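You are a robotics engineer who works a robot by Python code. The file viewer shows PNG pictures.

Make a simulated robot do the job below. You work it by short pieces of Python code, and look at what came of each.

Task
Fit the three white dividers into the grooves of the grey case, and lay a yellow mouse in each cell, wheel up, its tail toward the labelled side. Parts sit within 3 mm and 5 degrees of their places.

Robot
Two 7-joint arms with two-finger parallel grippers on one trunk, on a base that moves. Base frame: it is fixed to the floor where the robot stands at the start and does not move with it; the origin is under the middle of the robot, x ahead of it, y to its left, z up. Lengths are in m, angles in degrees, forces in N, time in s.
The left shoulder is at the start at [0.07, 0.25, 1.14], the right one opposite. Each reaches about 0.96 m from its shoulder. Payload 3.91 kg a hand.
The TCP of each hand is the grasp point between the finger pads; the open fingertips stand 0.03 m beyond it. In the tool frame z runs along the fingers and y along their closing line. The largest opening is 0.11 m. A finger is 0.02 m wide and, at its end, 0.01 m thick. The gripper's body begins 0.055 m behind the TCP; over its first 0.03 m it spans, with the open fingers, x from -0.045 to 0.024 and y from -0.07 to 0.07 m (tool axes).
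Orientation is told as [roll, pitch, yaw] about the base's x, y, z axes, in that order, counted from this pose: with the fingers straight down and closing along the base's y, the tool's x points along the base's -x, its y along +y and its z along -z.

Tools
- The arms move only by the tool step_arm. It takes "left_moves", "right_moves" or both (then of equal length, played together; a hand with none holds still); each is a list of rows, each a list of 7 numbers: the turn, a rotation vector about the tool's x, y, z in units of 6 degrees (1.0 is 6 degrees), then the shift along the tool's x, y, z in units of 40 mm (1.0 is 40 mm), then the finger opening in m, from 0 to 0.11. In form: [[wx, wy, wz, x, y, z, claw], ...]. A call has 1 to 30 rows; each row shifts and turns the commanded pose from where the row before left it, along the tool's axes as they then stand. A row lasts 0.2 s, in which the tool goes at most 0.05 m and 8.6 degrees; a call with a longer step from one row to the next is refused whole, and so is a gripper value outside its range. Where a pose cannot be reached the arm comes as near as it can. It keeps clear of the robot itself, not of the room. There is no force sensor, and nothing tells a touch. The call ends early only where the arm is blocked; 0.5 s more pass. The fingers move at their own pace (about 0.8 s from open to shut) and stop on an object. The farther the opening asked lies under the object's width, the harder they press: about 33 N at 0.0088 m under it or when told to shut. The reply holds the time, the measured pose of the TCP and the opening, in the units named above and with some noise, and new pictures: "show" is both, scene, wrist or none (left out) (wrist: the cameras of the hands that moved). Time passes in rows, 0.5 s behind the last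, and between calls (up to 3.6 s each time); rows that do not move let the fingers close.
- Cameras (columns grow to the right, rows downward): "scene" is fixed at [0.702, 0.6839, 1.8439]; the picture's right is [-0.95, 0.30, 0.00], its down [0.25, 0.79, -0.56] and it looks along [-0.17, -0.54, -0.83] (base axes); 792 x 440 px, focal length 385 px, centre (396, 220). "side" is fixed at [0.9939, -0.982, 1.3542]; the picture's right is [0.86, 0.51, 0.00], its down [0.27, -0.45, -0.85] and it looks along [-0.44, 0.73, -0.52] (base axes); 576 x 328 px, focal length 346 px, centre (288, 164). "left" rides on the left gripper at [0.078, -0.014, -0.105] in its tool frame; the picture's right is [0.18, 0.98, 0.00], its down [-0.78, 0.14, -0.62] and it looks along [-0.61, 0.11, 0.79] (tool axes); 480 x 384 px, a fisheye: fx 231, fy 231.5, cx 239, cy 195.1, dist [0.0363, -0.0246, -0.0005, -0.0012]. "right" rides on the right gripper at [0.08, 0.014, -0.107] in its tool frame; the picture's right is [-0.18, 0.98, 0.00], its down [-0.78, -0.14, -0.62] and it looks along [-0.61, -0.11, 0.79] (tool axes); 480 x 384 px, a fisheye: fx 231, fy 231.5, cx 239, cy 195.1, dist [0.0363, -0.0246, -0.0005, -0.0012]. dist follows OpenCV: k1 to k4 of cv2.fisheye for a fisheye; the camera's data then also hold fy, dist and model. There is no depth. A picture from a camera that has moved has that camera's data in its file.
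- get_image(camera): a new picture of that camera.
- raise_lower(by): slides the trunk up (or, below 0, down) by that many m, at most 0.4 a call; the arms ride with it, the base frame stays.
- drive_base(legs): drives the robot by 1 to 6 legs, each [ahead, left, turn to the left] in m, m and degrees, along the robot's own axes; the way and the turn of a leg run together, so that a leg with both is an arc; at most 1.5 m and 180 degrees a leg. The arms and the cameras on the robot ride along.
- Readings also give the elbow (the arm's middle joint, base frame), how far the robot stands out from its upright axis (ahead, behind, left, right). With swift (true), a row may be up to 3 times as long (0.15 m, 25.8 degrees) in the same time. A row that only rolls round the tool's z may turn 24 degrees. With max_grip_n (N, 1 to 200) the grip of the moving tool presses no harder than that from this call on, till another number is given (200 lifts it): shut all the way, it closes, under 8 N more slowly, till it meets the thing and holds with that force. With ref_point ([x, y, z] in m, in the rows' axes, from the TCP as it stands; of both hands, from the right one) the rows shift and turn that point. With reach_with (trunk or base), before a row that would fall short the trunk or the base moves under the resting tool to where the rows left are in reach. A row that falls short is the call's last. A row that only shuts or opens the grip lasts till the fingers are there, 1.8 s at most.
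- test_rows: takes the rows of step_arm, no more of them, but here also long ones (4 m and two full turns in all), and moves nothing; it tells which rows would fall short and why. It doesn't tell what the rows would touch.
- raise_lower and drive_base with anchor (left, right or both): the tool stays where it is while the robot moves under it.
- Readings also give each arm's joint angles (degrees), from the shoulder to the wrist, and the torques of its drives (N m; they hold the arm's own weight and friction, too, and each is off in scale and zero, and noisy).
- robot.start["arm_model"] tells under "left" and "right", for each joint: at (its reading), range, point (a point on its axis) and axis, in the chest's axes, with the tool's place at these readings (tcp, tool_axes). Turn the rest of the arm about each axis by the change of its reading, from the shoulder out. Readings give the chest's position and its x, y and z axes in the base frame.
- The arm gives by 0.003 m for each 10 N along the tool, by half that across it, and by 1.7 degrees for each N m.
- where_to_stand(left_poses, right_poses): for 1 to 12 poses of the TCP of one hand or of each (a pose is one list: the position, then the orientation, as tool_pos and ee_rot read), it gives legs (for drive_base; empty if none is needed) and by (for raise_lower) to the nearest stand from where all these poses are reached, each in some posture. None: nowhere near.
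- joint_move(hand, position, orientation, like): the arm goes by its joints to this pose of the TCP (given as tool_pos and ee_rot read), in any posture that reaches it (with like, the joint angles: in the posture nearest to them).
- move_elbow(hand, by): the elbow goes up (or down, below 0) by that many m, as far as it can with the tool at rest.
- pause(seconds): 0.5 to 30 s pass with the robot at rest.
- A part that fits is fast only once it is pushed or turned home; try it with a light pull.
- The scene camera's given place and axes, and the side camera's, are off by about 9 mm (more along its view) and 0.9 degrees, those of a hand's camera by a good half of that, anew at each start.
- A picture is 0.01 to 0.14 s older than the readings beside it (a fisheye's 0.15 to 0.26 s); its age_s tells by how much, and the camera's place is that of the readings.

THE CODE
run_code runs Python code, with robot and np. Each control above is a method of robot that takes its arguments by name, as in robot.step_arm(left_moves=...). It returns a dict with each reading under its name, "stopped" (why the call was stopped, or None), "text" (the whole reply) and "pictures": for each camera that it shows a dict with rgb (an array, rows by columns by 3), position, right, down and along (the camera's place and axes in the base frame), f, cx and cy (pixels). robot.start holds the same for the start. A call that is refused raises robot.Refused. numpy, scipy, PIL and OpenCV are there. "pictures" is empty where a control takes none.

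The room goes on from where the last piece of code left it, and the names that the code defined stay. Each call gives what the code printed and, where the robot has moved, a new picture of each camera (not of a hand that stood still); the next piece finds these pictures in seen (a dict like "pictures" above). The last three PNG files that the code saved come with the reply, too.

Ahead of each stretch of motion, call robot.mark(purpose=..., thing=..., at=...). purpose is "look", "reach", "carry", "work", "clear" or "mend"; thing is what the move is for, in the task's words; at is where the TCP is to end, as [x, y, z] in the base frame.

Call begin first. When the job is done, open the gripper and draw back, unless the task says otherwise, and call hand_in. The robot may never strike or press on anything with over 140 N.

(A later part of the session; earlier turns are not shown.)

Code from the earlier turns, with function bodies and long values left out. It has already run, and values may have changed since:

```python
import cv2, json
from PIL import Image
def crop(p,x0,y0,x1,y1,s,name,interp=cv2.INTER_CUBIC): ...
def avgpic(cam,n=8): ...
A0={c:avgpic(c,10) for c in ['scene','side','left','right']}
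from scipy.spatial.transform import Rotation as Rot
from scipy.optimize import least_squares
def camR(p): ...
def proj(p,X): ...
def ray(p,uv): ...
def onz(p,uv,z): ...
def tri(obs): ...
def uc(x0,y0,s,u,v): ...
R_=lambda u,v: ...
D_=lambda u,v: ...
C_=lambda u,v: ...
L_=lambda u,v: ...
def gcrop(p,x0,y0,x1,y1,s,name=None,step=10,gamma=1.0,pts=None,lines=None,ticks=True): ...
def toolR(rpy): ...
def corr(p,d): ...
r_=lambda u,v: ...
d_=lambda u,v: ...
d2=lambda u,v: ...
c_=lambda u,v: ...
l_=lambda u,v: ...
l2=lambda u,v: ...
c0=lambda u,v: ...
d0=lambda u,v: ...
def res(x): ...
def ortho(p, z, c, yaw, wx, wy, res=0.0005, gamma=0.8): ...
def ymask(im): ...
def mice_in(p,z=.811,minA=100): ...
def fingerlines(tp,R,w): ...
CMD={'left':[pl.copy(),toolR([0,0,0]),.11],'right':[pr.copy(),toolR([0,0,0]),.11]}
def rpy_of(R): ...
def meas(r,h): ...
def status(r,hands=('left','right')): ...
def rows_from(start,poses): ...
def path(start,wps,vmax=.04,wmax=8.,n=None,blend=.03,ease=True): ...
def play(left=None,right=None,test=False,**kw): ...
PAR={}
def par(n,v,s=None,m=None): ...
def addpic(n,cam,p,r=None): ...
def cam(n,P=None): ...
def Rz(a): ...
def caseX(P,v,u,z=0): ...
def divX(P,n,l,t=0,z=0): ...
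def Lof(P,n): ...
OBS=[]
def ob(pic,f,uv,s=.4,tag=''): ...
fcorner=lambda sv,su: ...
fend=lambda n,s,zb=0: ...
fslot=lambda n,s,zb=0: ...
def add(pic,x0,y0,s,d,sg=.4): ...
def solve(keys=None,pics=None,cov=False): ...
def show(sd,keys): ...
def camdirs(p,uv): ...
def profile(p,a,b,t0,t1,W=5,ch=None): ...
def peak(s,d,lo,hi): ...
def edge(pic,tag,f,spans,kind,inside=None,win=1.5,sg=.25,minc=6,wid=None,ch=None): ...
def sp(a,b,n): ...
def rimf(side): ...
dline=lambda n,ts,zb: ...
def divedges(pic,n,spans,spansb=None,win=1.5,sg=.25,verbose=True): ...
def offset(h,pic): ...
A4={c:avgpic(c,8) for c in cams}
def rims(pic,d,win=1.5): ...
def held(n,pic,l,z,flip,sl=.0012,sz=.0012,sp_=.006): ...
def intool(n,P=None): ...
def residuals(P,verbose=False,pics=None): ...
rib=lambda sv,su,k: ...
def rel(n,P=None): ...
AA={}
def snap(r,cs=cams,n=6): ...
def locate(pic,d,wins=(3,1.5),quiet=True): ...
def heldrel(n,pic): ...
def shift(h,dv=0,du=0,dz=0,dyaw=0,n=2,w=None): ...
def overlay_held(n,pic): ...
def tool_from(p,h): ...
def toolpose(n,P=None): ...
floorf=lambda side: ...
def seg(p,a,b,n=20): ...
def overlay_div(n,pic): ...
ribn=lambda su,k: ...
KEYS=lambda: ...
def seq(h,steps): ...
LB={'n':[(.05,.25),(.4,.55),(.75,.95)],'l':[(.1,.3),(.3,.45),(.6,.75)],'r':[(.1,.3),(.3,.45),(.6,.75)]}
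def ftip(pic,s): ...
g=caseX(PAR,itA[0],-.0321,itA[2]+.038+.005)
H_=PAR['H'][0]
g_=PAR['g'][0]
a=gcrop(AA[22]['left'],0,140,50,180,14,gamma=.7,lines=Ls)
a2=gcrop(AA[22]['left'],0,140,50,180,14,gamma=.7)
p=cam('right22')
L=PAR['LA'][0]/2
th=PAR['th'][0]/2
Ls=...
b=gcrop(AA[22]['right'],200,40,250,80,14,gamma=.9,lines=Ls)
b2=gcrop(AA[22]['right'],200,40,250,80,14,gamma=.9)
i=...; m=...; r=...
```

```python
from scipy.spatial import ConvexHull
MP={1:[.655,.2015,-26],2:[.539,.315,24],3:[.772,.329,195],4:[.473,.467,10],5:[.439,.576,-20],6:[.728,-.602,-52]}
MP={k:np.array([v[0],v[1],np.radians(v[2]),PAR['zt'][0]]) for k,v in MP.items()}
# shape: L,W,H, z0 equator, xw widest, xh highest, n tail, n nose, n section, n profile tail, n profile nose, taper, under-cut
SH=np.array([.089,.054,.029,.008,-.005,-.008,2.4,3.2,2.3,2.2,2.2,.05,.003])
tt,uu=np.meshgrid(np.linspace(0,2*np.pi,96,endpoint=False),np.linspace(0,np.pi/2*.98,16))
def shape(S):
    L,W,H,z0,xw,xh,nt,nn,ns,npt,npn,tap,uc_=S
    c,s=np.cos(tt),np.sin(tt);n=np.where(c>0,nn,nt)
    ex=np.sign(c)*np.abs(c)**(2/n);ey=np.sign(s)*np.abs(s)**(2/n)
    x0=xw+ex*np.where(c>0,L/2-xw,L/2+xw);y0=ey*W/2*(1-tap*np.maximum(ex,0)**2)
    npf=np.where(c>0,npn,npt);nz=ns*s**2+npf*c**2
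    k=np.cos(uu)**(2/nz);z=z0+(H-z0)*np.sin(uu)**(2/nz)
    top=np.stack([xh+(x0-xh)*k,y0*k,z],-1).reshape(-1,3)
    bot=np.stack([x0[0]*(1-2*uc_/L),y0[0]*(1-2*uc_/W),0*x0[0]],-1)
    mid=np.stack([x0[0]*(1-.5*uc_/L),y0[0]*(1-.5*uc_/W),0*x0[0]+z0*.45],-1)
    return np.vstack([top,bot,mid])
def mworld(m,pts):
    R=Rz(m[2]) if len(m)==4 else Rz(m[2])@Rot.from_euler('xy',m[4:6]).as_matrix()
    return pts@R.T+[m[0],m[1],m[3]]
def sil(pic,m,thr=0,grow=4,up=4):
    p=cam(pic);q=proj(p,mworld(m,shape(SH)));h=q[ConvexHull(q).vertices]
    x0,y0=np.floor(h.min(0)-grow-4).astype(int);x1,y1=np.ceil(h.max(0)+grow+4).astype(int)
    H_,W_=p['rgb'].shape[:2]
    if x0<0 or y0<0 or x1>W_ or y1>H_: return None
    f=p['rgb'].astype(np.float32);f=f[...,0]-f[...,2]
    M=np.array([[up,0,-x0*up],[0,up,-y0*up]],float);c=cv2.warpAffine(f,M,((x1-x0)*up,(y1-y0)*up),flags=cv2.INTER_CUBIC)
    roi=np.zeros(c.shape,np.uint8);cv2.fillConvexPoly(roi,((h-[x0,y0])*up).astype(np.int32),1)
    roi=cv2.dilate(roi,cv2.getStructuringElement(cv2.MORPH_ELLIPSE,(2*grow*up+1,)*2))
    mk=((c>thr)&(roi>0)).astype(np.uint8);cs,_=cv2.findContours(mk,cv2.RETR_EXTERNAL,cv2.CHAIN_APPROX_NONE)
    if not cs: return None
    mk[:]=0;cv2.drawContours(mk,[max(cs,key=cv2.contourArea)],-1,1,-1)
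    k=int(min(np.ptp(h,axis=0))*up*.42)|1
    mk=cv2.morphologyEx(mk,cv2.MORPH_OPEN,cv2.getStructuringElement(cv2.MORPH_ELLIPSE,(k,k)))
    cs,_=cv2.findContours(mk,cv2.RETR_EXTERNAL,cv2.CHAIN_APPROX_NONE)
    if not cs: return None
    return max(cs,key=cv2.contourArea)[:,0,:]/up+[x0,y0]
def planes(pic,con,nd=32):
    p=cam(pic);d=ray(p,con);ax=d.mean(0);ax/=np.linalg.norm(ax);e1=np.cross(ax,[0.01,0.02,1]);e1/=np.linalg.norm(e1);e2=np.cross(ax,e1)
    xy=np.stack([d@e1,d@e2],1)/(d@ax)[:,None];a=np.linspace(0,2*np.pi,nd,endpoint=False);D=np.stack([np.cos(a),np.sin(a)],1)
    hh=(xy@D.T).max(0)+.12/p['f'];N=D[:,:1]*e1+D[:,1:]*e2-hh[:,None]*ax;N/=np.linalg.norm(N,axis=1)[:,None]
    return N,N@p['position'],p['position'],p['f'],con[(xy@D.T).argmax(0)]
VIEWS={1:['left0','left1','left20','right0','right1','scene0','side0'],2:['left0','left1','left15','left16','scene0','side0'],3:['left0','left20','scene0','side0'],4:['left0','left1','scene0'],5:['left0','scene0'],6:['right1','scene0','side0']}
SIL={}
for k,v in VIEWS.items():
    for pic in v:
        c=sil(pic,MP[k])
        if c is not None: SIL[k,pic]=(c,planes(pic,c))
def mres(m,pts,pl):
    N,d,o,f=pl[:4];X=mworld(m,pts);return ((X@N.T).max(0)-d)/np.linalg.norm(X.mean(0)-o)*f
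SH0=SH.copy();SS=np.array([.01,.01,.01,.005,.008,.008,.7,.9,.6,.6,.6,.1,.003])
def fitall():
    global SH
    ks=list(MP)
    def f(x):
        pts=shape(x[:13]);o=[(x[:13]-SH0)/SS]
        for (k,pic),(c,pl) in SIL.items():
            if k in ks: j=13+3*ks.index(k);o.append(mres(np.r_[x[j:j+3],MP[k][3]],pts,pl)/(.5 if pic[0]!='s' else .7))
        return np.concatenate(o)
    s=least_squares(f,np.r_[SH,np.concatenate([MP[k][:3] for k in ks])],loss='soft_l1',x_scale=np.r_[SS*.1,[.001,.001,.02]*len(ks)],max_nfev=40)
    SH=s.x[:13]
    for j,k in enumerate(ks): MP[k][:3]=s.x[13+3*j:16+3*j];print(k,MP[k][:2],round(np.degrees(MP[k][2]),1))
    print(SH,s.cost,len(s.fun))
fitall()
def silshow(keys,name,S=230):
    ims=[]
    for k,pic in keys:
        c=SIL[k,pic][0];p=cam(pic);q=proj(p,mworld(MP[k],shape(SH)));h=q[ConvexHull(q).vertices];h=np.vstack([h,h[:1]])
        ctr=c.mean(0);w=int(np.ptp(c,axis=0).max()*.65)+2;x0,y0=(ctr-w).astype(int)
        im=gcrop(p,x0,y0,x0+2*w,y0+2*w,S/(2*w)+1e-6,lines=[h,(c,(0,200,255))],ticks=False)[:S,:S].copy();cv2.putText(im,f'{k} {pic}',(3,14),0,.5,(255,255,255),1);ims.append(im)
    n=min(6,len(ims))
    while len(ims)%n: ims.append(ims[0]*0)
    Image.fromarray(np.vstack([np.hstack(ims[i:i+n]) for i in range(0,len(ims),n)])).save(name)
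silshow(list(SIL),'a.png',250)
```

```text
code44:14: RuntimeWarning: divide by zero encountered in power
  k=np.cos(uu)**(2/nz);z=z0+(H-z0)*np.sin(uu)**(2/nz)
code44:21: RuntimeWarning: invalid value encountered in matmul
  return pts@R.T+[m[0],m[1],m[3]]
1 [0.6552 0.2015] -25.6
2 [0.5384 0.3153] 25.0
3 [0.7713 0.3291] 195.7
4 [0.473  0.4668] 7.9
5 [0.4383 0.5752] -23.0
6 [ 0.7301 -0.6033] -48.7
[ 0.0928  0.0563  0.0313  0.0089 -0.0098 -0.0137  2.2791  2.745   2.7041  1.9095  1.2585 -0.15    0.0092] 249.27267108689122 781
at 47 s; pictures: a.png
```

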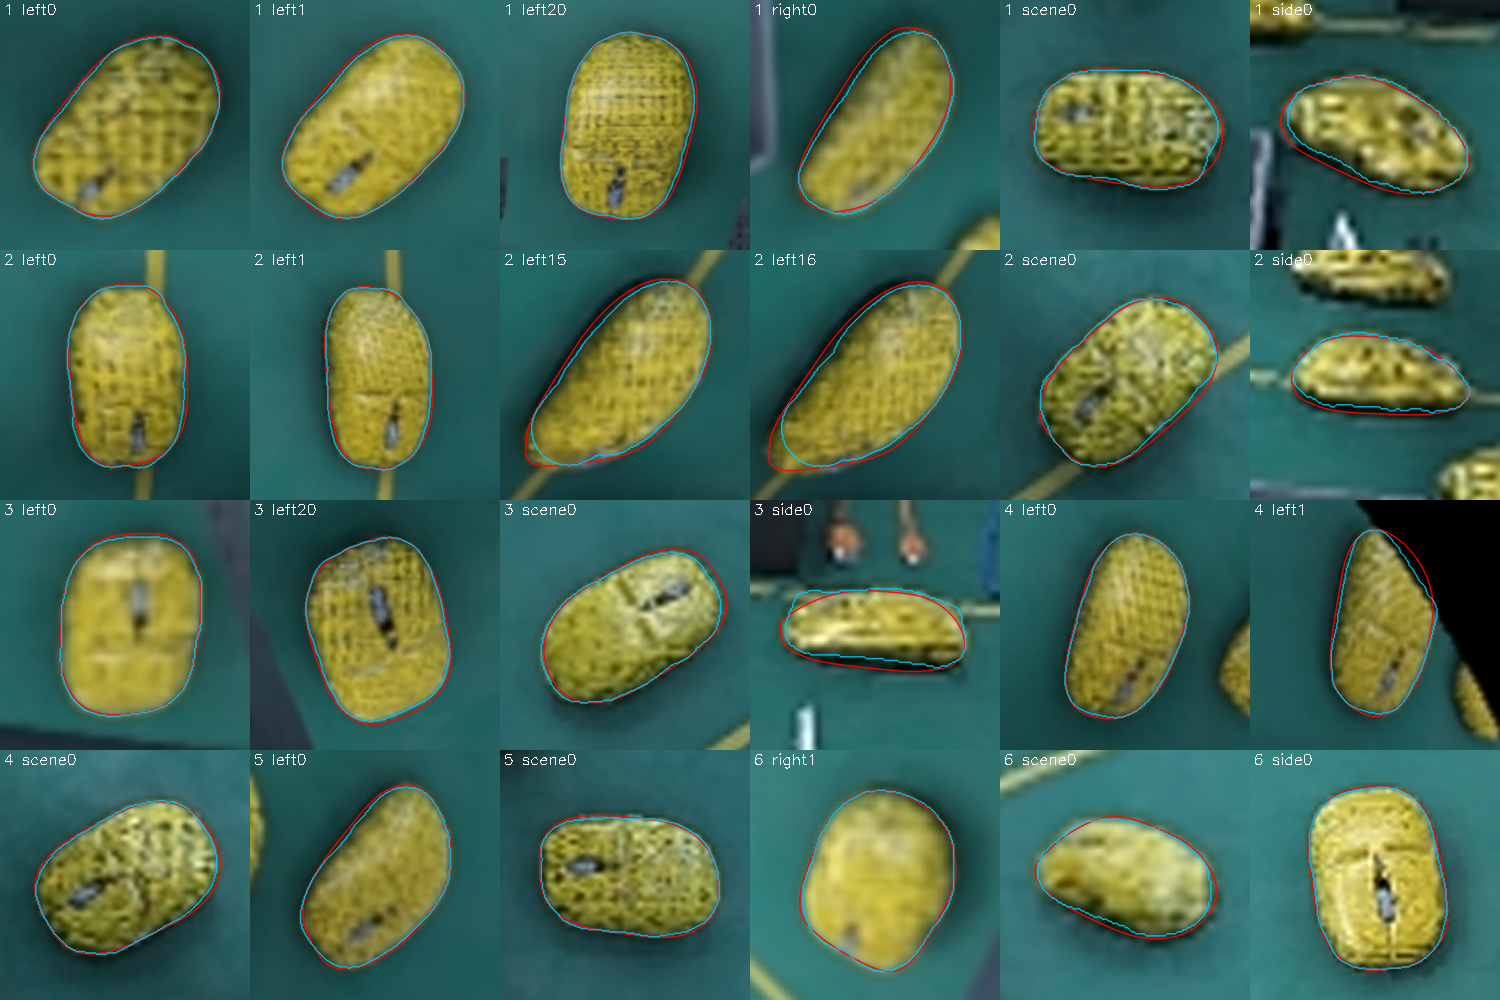

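```python
a=gcrop(AA[16]['left'],380,205,450,275,10,gamma=.6);b=gcrop(AA[22]['right'],375,195,445,265,10,gamma=.6)
c=gcrop(A4['left'],385,0,455,70,10,gamma=.6);d=gcrop(A0['side'],245,245,315,315,10,gamma=.6)
Image.fromarray(np.vstack([np.hstack([a,b]),np.hstack([c,d])])).save('a.png')
a=gcrop(AA[25]['left'],190,80,290,185,8,gamma=.7);b=gcrop(AA[25]['left'],320,150,400,255,8,gamma=.7)
Image.fromarray(np.hstack([a,b])).save('b.png')
```

```text
at 47 s; pictures: a.png, b.png
```

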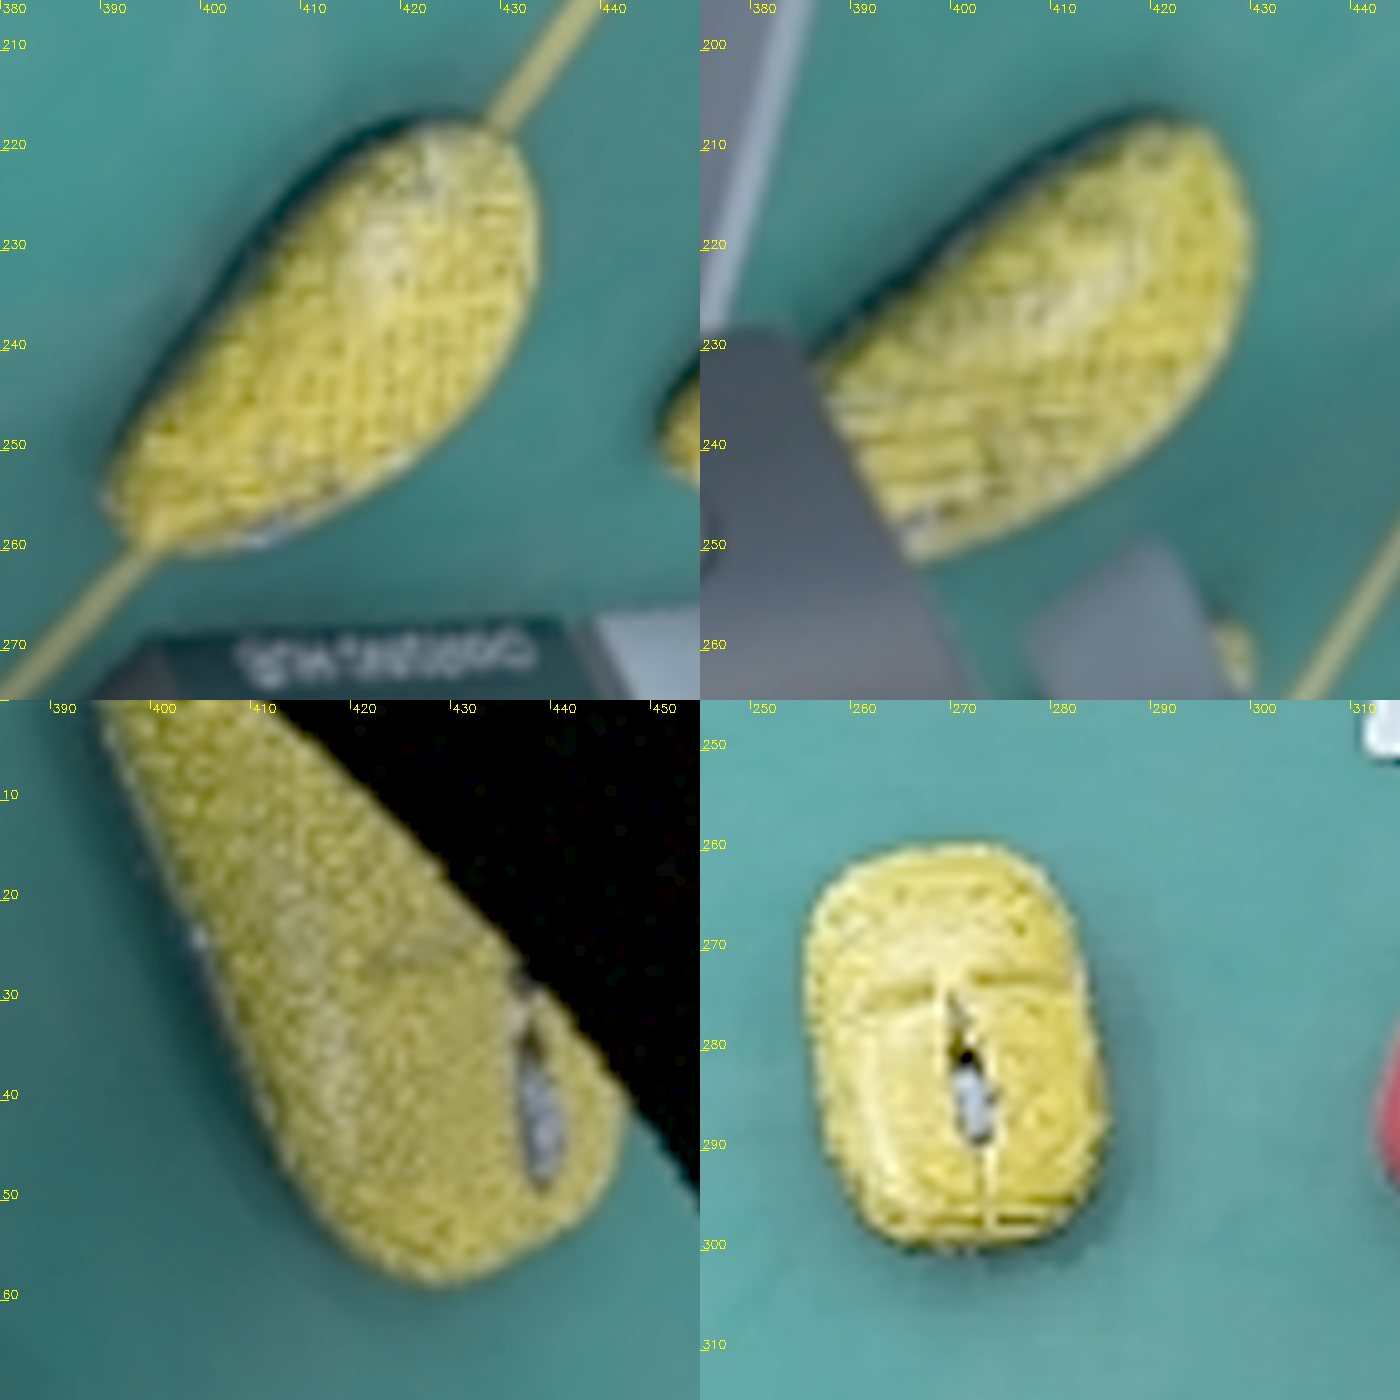

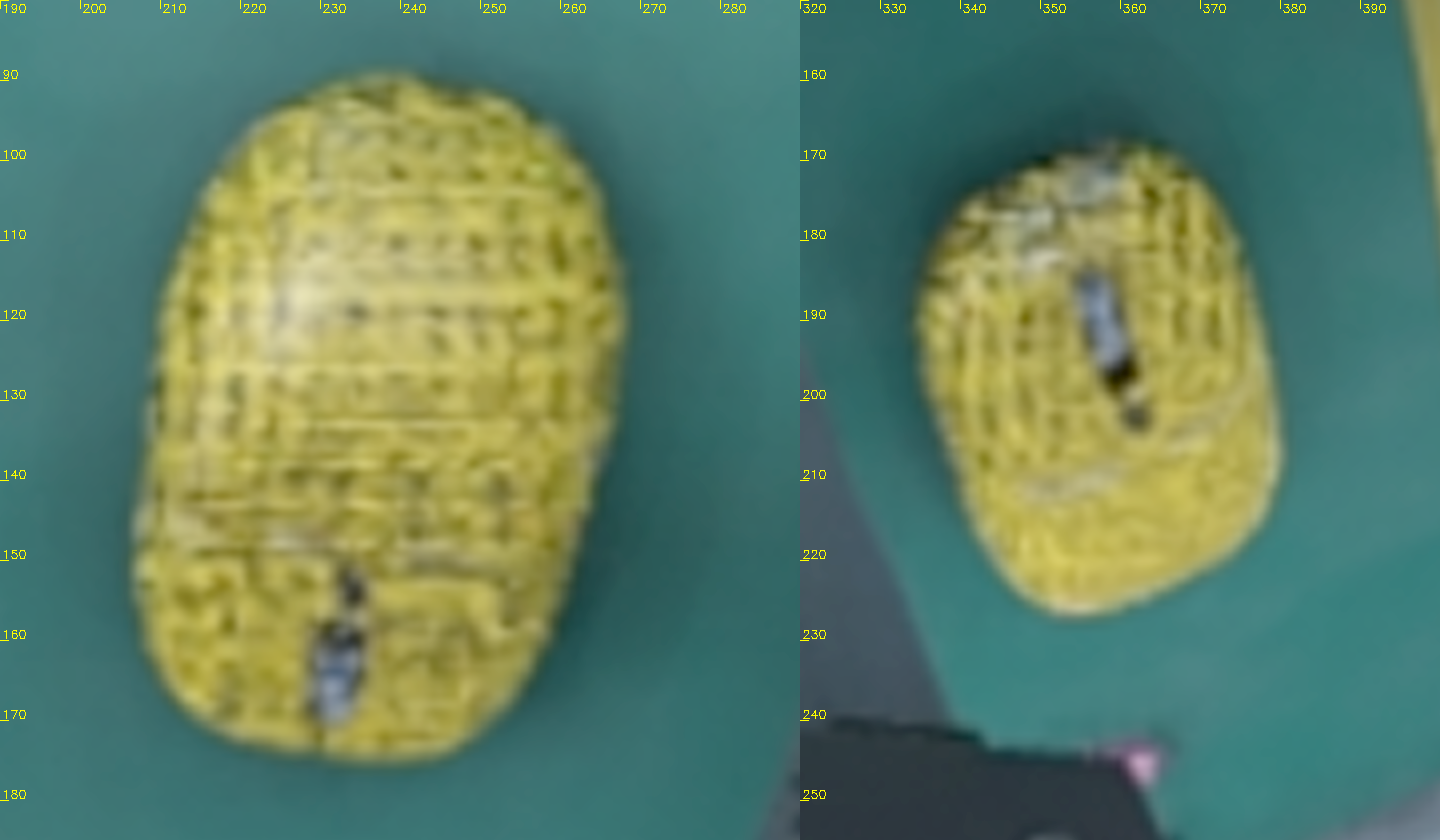

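```python
def shape(S):
    L,W,H,z0,xw,xh,nt,nn,ns,npt,npn,zb,uc_=S
    c,s=np.cos(tt),np.sin(tt);n=np.where(c>0,nn,nt)
    ex=np.sign(c)*np.abs(c)**(2/n);ey=np.sign(s)*np.abs(s)**(2/n)
    x0=xw+ex*np.where(c>0,L/2-xw,L/2+xw);y0=ey*W/2
    npf=np.where(c>0,npn,npt);nz=np.maximum(ns*s**2+npf*c**2,.8)
    k=np.cos(uu)**(2/nz);z=z0+(H-z0)*np.sin(uu)**(2/nz)
    top=np.stack([xh+(x0-xh)*k,y0*k,z],-1).reshape(-1,3)
    bot=np.stack([x0[0]*(1-2*uc_/L),y0[0]*(1-2*uc_/W),0*x0[0]+zb],-1)
    return np.vstack([top,bot])
SH=np.array([.091,.055,.031,.010,-.008,-.01,2.3,3.2,2.6,2.0,1.6,.005,.001]);SH0=SH.copy();SS=np.array([.01,.01,.01,.005,.008,.008,.5,.7,.5,.5,.5,.003,.001])
def sil(pic,m,thr=0,grow=3,up=4,kk=.25):
    p=cam(pic);q=proj(p,mworld(m,shape(SH)));h=q[ConvexHull(q).vertices]
    x0,y0=np.floor(h.min(0)-grow-3).astype(int);x1,y1=np.ceil(h.max(0)+grow+3).astype(int)
    f=p['rgb'].astype(np.float32);f=f[...,0]-f[...,2]
    M=np.array([[up,0,-x0*up],[0,up,-y0*up]],float);c=cv2.warpAffine(f,M,((x1-x0)*up,(y1-y0)*up),flags=cv2.INTER_CUBIC,borderValue=-50)
    roi=np.zeros(c.shape,np.uint8);cv2.fillConvexPoly(roi,((h-[x0,y0])*up).astype(np.int32),1)
    roi=cv2.dilate(roi,cv2.getStructuringElement(cv2.MORPH_ELLIPSE,(2*grow*up+1,)*2))
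    mk=((c>thr)&(roi>0)).astype(np.uint8);cs,_=cv2.findContours(mk,cv2.RETR_EXTERNAL,cv2.CHAIN_APPROX_NONE)
    if not cs: return None
    mk[:]=0;cv2.drawContours(mk,[max(cs,key=cv2.contourArea)],-1,1,-1)
    k=int(min(np.ptp(h,axis=0))*up*kk)|1
    mk=cv2.morphologyEx(mk,cv2.MORPH_OPEN,cv2.getStructuringElement(cv2.MORPH_ELLIPSE,(k,k)))
    cs,_=cv2.findContours(mk,cv2.RETR_EXTERNAL,cv2.CHAIN_APPROX_NONE)
    if not cs: return None
    return max(cs,key=cv2.contourArea)[:,0,:]/up+[x0,y0]
VIEWS={1:['left0','left1','left20','right0','right1','scene0','side0'],2:['left0','left1','left15','left16','scene0'],3:['left0','left20','scene0'],4:['left0','scene0'],5:['left0','scene0'],6:['right1','scene0','side0']}
SIL={}
for k,v in VIEWS.items():
    for pic in v:
        c=sil(pic,MP[k],kk=.4 if k==2 and pic in('left0','left1') else .25)
        if c is not None: SIL[k,pic]=(c,planes(pic,c))
fitall();silshow(list(SIL),'a.png',250)
pts=shape(SH)
for z in np.arange(.008,.03,.002):
    print(round(z,3),[round(2000*pts[(np.abs(pts[:,0]-x)<.006)&(pts[:,2]>=z)][:,1].max(),1) if ((np.abs(pts[:,0]-x)<.006)&(pts[:,2]>=z)).any() else 0 for x in(-.02,-.01,0,.01,.02)])
```

```text
1 [0.6552 0.2016] -26.1
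2 [0.5386 0.315 ] 22.4
3 [0.7715 0.3291] 195.4
4 [0.4728 0.4669] 7.9
5 [0.4381 0.5752] -22.7
6 [ 0.7299 -0.6029] -48.6
[ 0.093   0.0571  0.0308  0.0085 -0.0062 -0.0166  2.3309  3.0473  2.7049  1.9263  1.6318  0.0059  0.0006] 134.00951752189826 717
0.008 [np.float64(56.1), np.float64(57.1), np.float64(57.0), np.float64(56.7), np.float64(55.8)]
0.01 [np.float64(55.9), np.float64(56.8), np.float64(56.8), np.float64(56.5), np.float64(55.6)]
0.012 [np.float64(55.9), np.float64(56.8), np.float64(56.8), np.float64(56.5), np.float64(55.6)]
0.014 [np.float64(55.2), np.float64(56.2), np.float64(56.1), np.float64(55.9), np.float64(54.9)]
0.016 [np.float64(54.1), np.float64(55.1), np.float64(55.0), np.float64(54.7), np.float64(53.8)]
0.018 [np.float64(52.6), np.float64(53.5), np.float64(53.4), np.float64(53.2), np.float64(51.5)]
0.02 [np.float64(50.6), np.float64(51.5), np.float64(51.5), np.float64(51.2), np.float64(49.5)]
0.022 [np.float64(48.2), np.float64(49.1), np.float64(49.0), np.float64(48.8), np.float64(46.2)]
0.024 [np.float64(45.4), np.float64(46.3), np.float64(46.2), np.float64(45.5), np.float64(43.4)]
0.026 [np.float64(42.6), np.float64(43.0), np.float64(42.9), np.float64(42.3), np.float64(31.6)]
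0.028 [np.float64(34.7), np.float64(35.1), np.float64(35.0), np.float64(33.2), 0]
at 47 s; pictures: a.png
```

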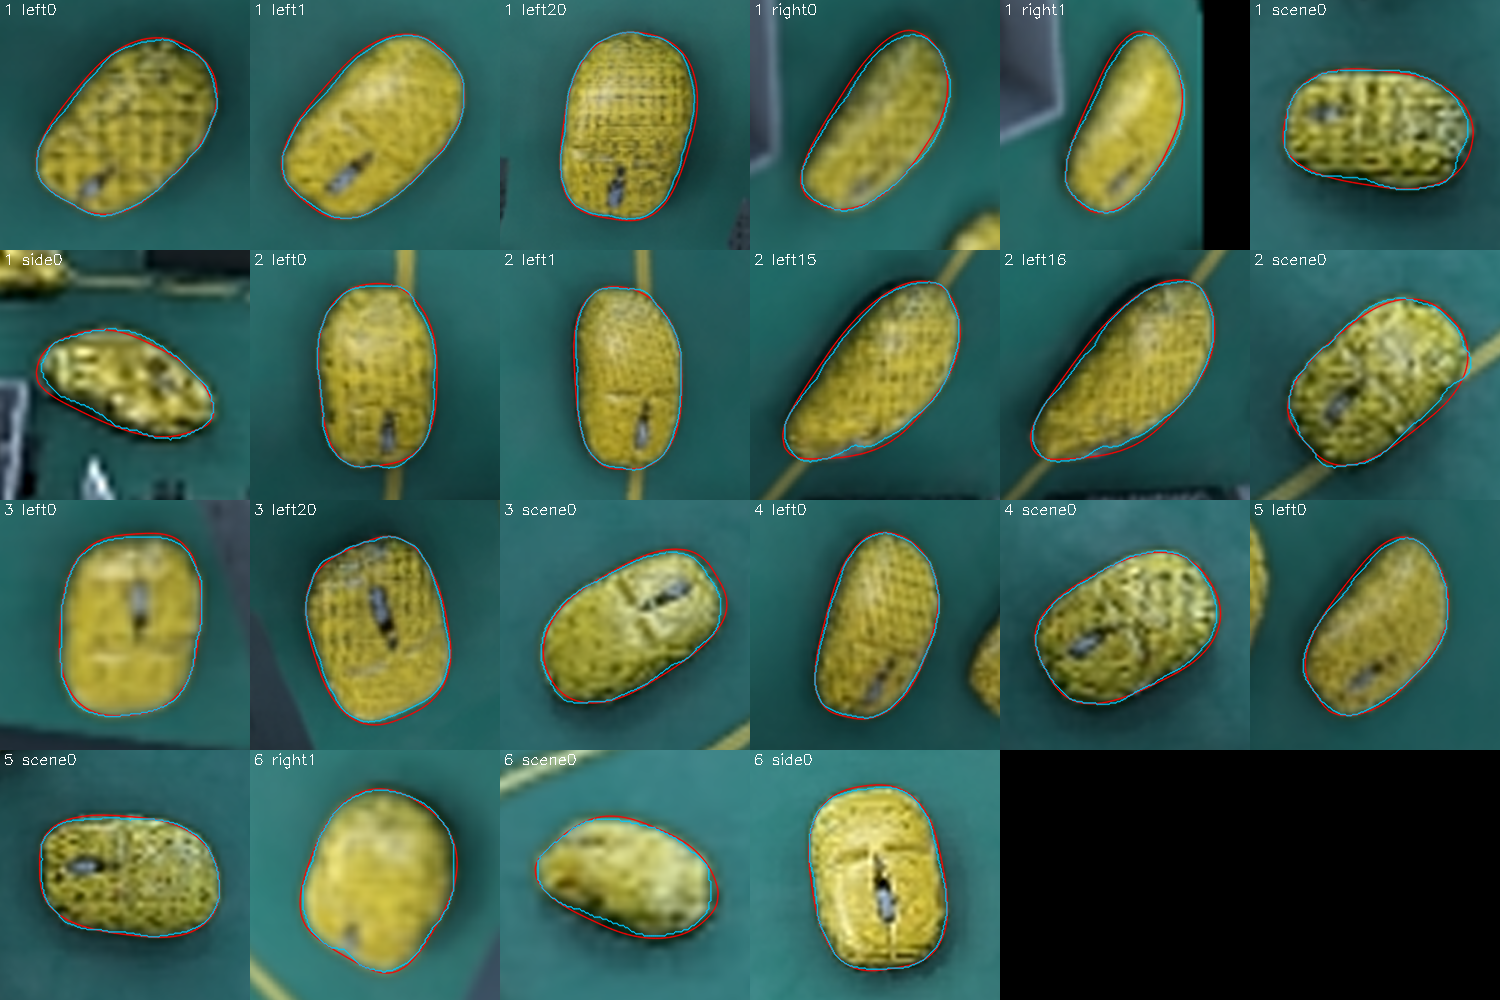

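```python
def fitmouse(m,pics,free=(0,1,2),prior=None,thr=0,keep=None,its=2,grow=3,key=None,kk=.25):
    m=np.array(m,float);pts=shape(SH);free=list(free);m0=m.copy()
    for it_ in range(its):
        pls=[]
        for pic in pics:
            c=sil(pic,m,thr,grow=grow+(3 if it_==0 else 0),kk=kk);pl=planes(pic,c,48)
            if key is not None: SIL[key,pic]=(c,pl)
            if keep is not None: s=keep(pic,pl[4]);pl=(pl[0][s],pl[1][s],pl[2],pl[3],pl[4][s])
            pls.append(pl)
        def f(x):
            mm=m.copy();mm[free]=x[:-1];o=[(mres(mm,pts,pl)-x[-1])/.5 for pl in pls]+[x[-1:]/.4]
            if prior is not None: o.append((x[:-1]-m0[free])/np.array(prior))
            return np.concatenate(o)
        s=least_squares(f,np.r_[m[free],0],loss='soft_l1',x_scale=[.001 if j in(0,1,3) else .02 for j in free]+[.3]);m[free]=s.x[:-1]
    print('mouse',m[[0,1,3]],'yaw',round(np.degrees(m[2]),1),'tilt',np.round(np.degrees(m[4:]),1),'rms',round(np.sqrt(np.mean(s.fun**2))*.5,2),'bias',round(s.x[-1],2));return m
GX=-.003;GZ=.042
def grasp_pose(h,pic,m,flip=False):
    t,R=toolpose(pic);o=CMD[h][0]-t;ye=rpy_of(CMD[h][1])[2]-rpy_of(R)[2]
    g=np.array([m[0],m[1],m[3]])+Rz(m[2])@[GX,0,GZ];y=np.degrees(m[2])+(180 if flip else 0)+ye
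    y0=rpy_of(CMD[h][1])[2];y=y0+(y-y0+180)%360-180
    print('grasp',g,round(y,1),'offset',o);return g,g+o,y
rims('left25',{'l':[(.15,.3),(.3,.45),(.6,.75),(.75,.95)],'f':[(.4,.6),(.75,.95)]});locate('left25',{})
MP[1]=fitmouse(MP[1],['left25'])
g1,c1,y1=grasp_pose('left','left25',MP[1])
robot.mark(purpose='clear',thing='third white divider',at=[.561,-.051,.92])
up=shift('right',0,0,.005,0,n=1);p0,R0_,_=up[-1];e0=list(rpy_of(R0_))
r=play(right=up+[(p0,R0_,.022)])
m=MP[6];pre=np.array([m[0],m[1],.90])+Rz(m[2])@[GX,0,0]+[.001,-.0005,0];y6=np.degrees(m[2])
ppr=path(CMD['right'],[(p0+[0,0,.085],e0,.025),(pre+[0,0,.035],[0,0,y6],.08),(pre,[0,0,y6],.08)],vmax=.042,blend=.035)
ppl=path(CMD['left'],[(c1+[0,0,.03],[0,0,y1],.078),(c1,[0,0,y1],.072)],vmax=.02,blend=.008)
ppl=[tuple(CMD['left'])]*(len(ppr)-len(ppl))+ppl
robot.mark(purpose='reach',thing='yellow mouse',at=[float(x) for x in g1])
t_=play(left=ppl,right=ppr,test=True)
if 'every row' in t_['text']:
    r=play(left=ppl,right=ppr);status(r)
    i=snap(r);print(i)
    gcrop(AA[i]['left'],0,0,400,250,4,'a.png',gamma=.7)
    gcrop(AA[i]['right'],100,0,420,270,4,'b.png',gamma=.7)
```

```text
left25 l [[0.78, 1.05], [0.77, 1.02], [0.88, 1.07], [0.9, 1.1]]
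left25 f [[-0.36, 1.1], [-0.2, 1.09]]
left25 noise [ 0.0828  0.6491 -0.3238  0.4966 -0.176   0.1919] n 6
mouse [0.6551 0.202  0.8007] yaw -25.4 tilt [] rms 0.16 bias 0.2
grasp [0.6524 0.2033 0.8427] -25.4 offset [ 0.004  -0.0017 -0.0036]
every row is in reach
t 53.0 stopped None
left [0.6552, 0.2022, 0.8404] [0.1, 0.0, -25.6] w 0.072 | cmd [0.6563 0.2016 0.8391] [  0.     0.   -25.41]
   q [67.2, 55.7, -79.0, 113.4, 75.0, -87.7, 31.3] tq [17.12, 4.93, 7.64, 4.15, -0.1, 0.04, 0.25] el [0.4346, 0.5022, 1.0522]
right [0.7295, -0.6001, 0.9009] [0.2, 0.0, -48.6] w 0.08 | cmd [ 0.7289 -0.6012  0.9   ] [  0.     0.   -48.58]
   q [75.9, 69.5, -78.5, 86.6, -94.9, 87.6, -114.7] tq [15.82, 3.81, 11.14, 0.41, -0.09, -0.07, -0.04] el [0.3629, -0.6871, 1.1091]
26
at 53 s; pictures: scene, right, left, side, a.png, b.png
```

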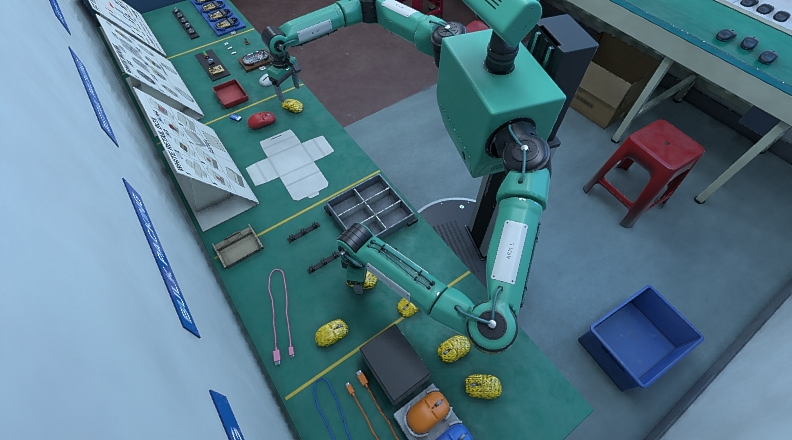

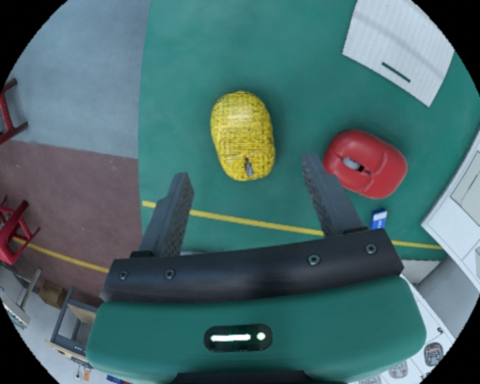

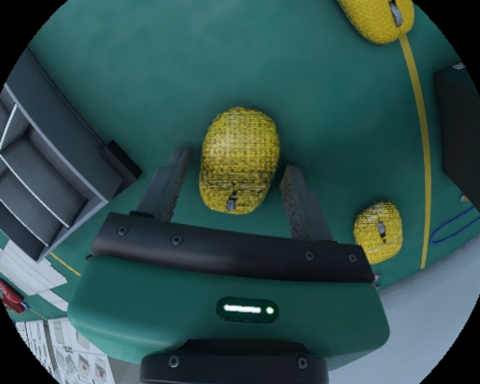

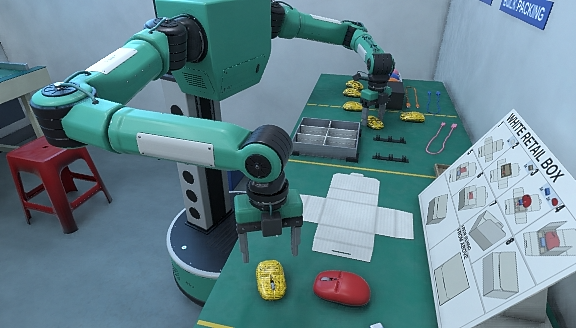

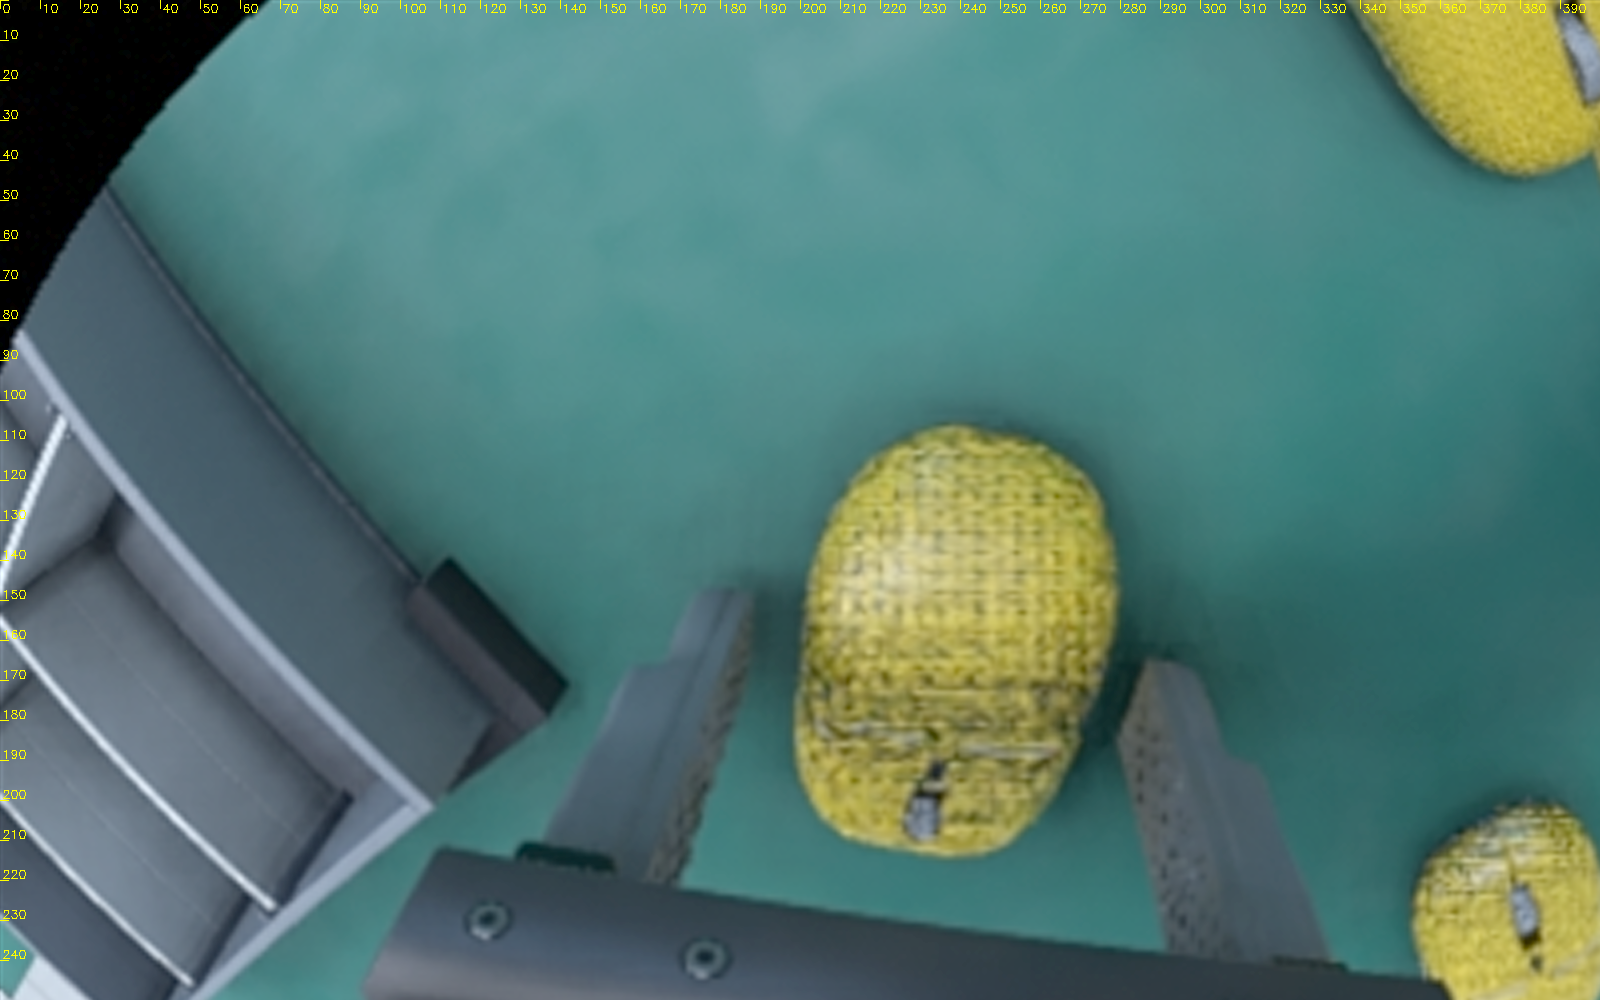

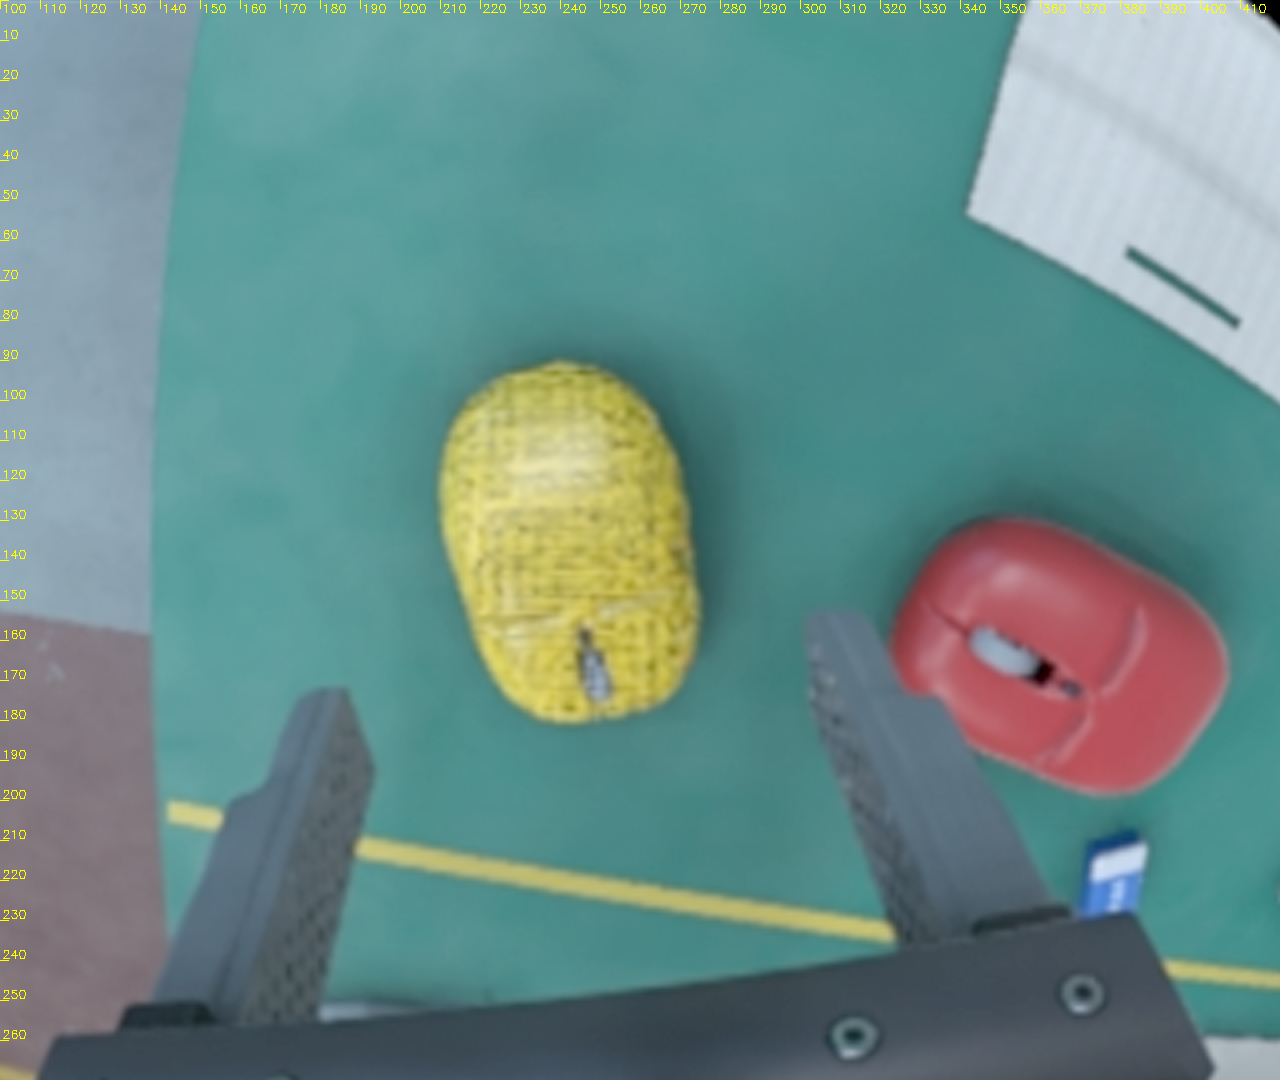

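```python
def intool_m(m,pic):
    t,R=toolpose(pic);Rm=Rz(m[2]) if len(m)==4 else Rz(m[2])@Rot.from_euler('xy',m[4:6]).as_matrix()
    c=R.T@(np.array([m[0],m[1],m[3]])-t);Q=R.T@Rm;print('in tool',np.round(c*1000,1),'rpy',np.round(Rot.from_matrix(np.diag([-1,1,-1.])@Q).as_euler('xyz',degrees=True),1));return c,Q
m1=fitmouse(MP[1],['left26'],key=1);IT=intool_m(m1,'left26');print(toolpose('left26')[0],CMD['left'][0]-toolpose('left26')[0])
MP[6]=fitmouse(MP[6],['right26'],key=6);g6,c6,y6=grasp_pose('right','right26',MP[6])
fitall();silshow([(1,'left26'),(6,'right26'),(1,'left20')],'a.png',480)
```

```text
mouse [0.6554 0.2024 0.8007] yaw -25.8 tilt [] rms 0.5 bias 0.28
in tool [-0.8  0.4 41.4] rpy [ 0.1 -0.1 -0.3]
[0.6545 0.2024 0.8421] [ 0.0019 -0.0009 -0.003 ]
mouse [ 0.7284 -0.601   0.8007] yaw -48.0 tilt [] rms 0.21 bias 0.15
grasp [ 0.7264 -0.5987  0.8427] -48.0 offset [ 0.0012 -0.001  -0.0006]
1 [0.6556 0.202 ] -26.5
2 [0.5387 0.3153] 22.2
3 [0.7717 0.3292] 195.2
4 [0.4729 0.467 ] 7.6
5 [0.4381 0.5753] -22.8
6 [ 0.7288 -0.6014] -47.9
[ 0.0931  0.0569  0.0314  0.0073 -0.0063 -0.015   2.3375  2.9896  2.6154  1.9909  1.7699  0.0061  0.0003] 183.64267063119695 813
at 53 s; pictures: a.png
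```

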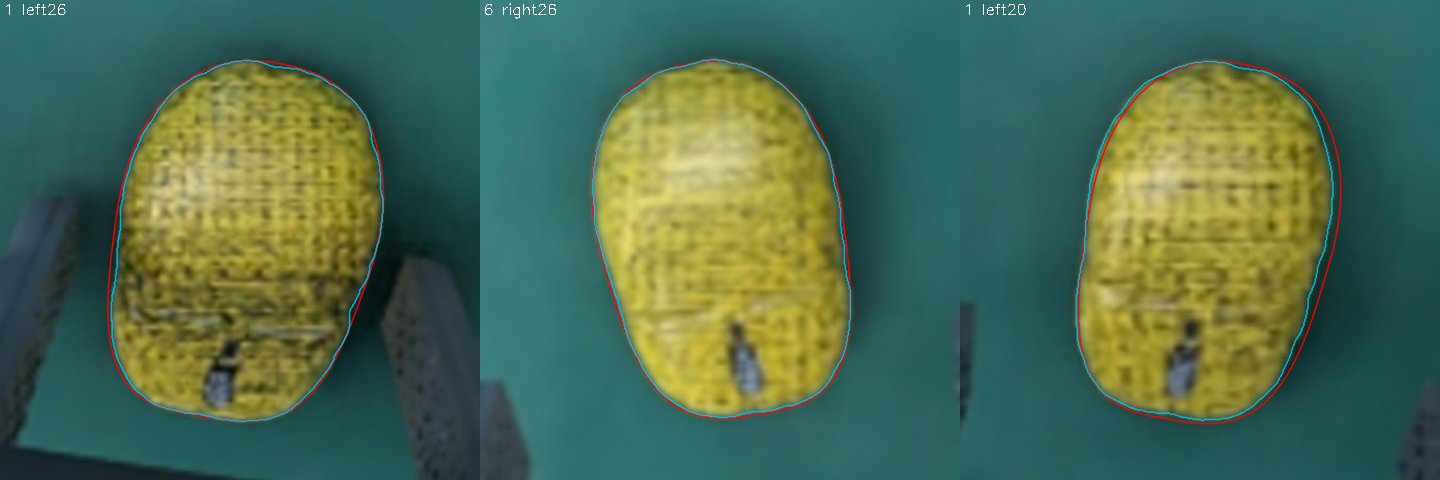

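```python
GX=-.001
g6,c6,y6=grasp_pose('right','right26',MP[6])
ppr=path(CMD['right'],[(c6+[0,0,.03],[0,0,y6],.076),(c6,[0,0,y6],.072)],vmax=.02,blend=.008)
ppl=[(CMD['left'][0],CMD['left'][1],0.)]*len(ppr)
r=play(left=ppl,right=ppr,max_grip_n=15);status(r)
i=snap(r);print(i)
m1=fitmouse(MP[1],[f'left{i}'],key=1,thr=8);IT1=intool_m(m1,f'left{i}')
m6=fitmouse(MP[6],[f'right{i}'],key=6);IT6=intool_m(m6,f'right{i}')
a=gcrop(AA[i]['left'],160,90,320,240,5,gamma=.7);b=gcrop(AA[i]['right'],160,90,320,240,5,gamma=.7)
Image.fromarray(np.hstack([a,b])).save('a.png')
gcrop(AA[i]['side'],230,230,320,320,10,'b.png',gamma=.8)
```

```text
grasp [ 0.7281 -0.6007  0.8427] -47.9 offset [ 0.0012 -0.001  -0.0006]
t 54.5 stopped None
left [0.655, 0.2024, 0.8404] [0.2, -0.1, -25.6] w 0.0534 | cmd [0.6563 0.2016 0.8391] [  0.     0.   -25.41]
   q [67.1, 55.8, -78.9, 113.6, 74.8, -87.6, 31.3] tq [18.17, 3.91, 8.01, 4.0, 0.07, -0.14, 0.23] el [0.4346, 0.5022, 1.0522]
right [0.7286, -0.6013, 0.8422] [0.1, 0.1, -47.9] w 0.0727 | cmd [ 0.7293 -0.6017  0.8422] [  0.     0.   -47.91]
   q [70.8, 68.3, -79.9, 84.5, -96.3, 81.4, -115.8] tq [15.29, 5.52, 10.87, 1.04, -0.08, -0.21, -0.03] el [0.3696, -0.6827, 1.0903]
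27
mouse [0.6554 0.2027 0.8007] yaw -25.6 tilt [] rms 0.3 bias 0.4
in tool [-1.5 -0.2 41.1] rpy [-0.1  0.   0. ]
mouse [ 0.7304 -0.6027  0.8007] yaw -47.8 tilt [] rms 0.27 bias 0.45
in tool [-2.2 -0.8 42.7] rpy [ 0.  -0.1  0.1]
at 54 s; pictures: scene, right, left, side, a.png, b.png
```

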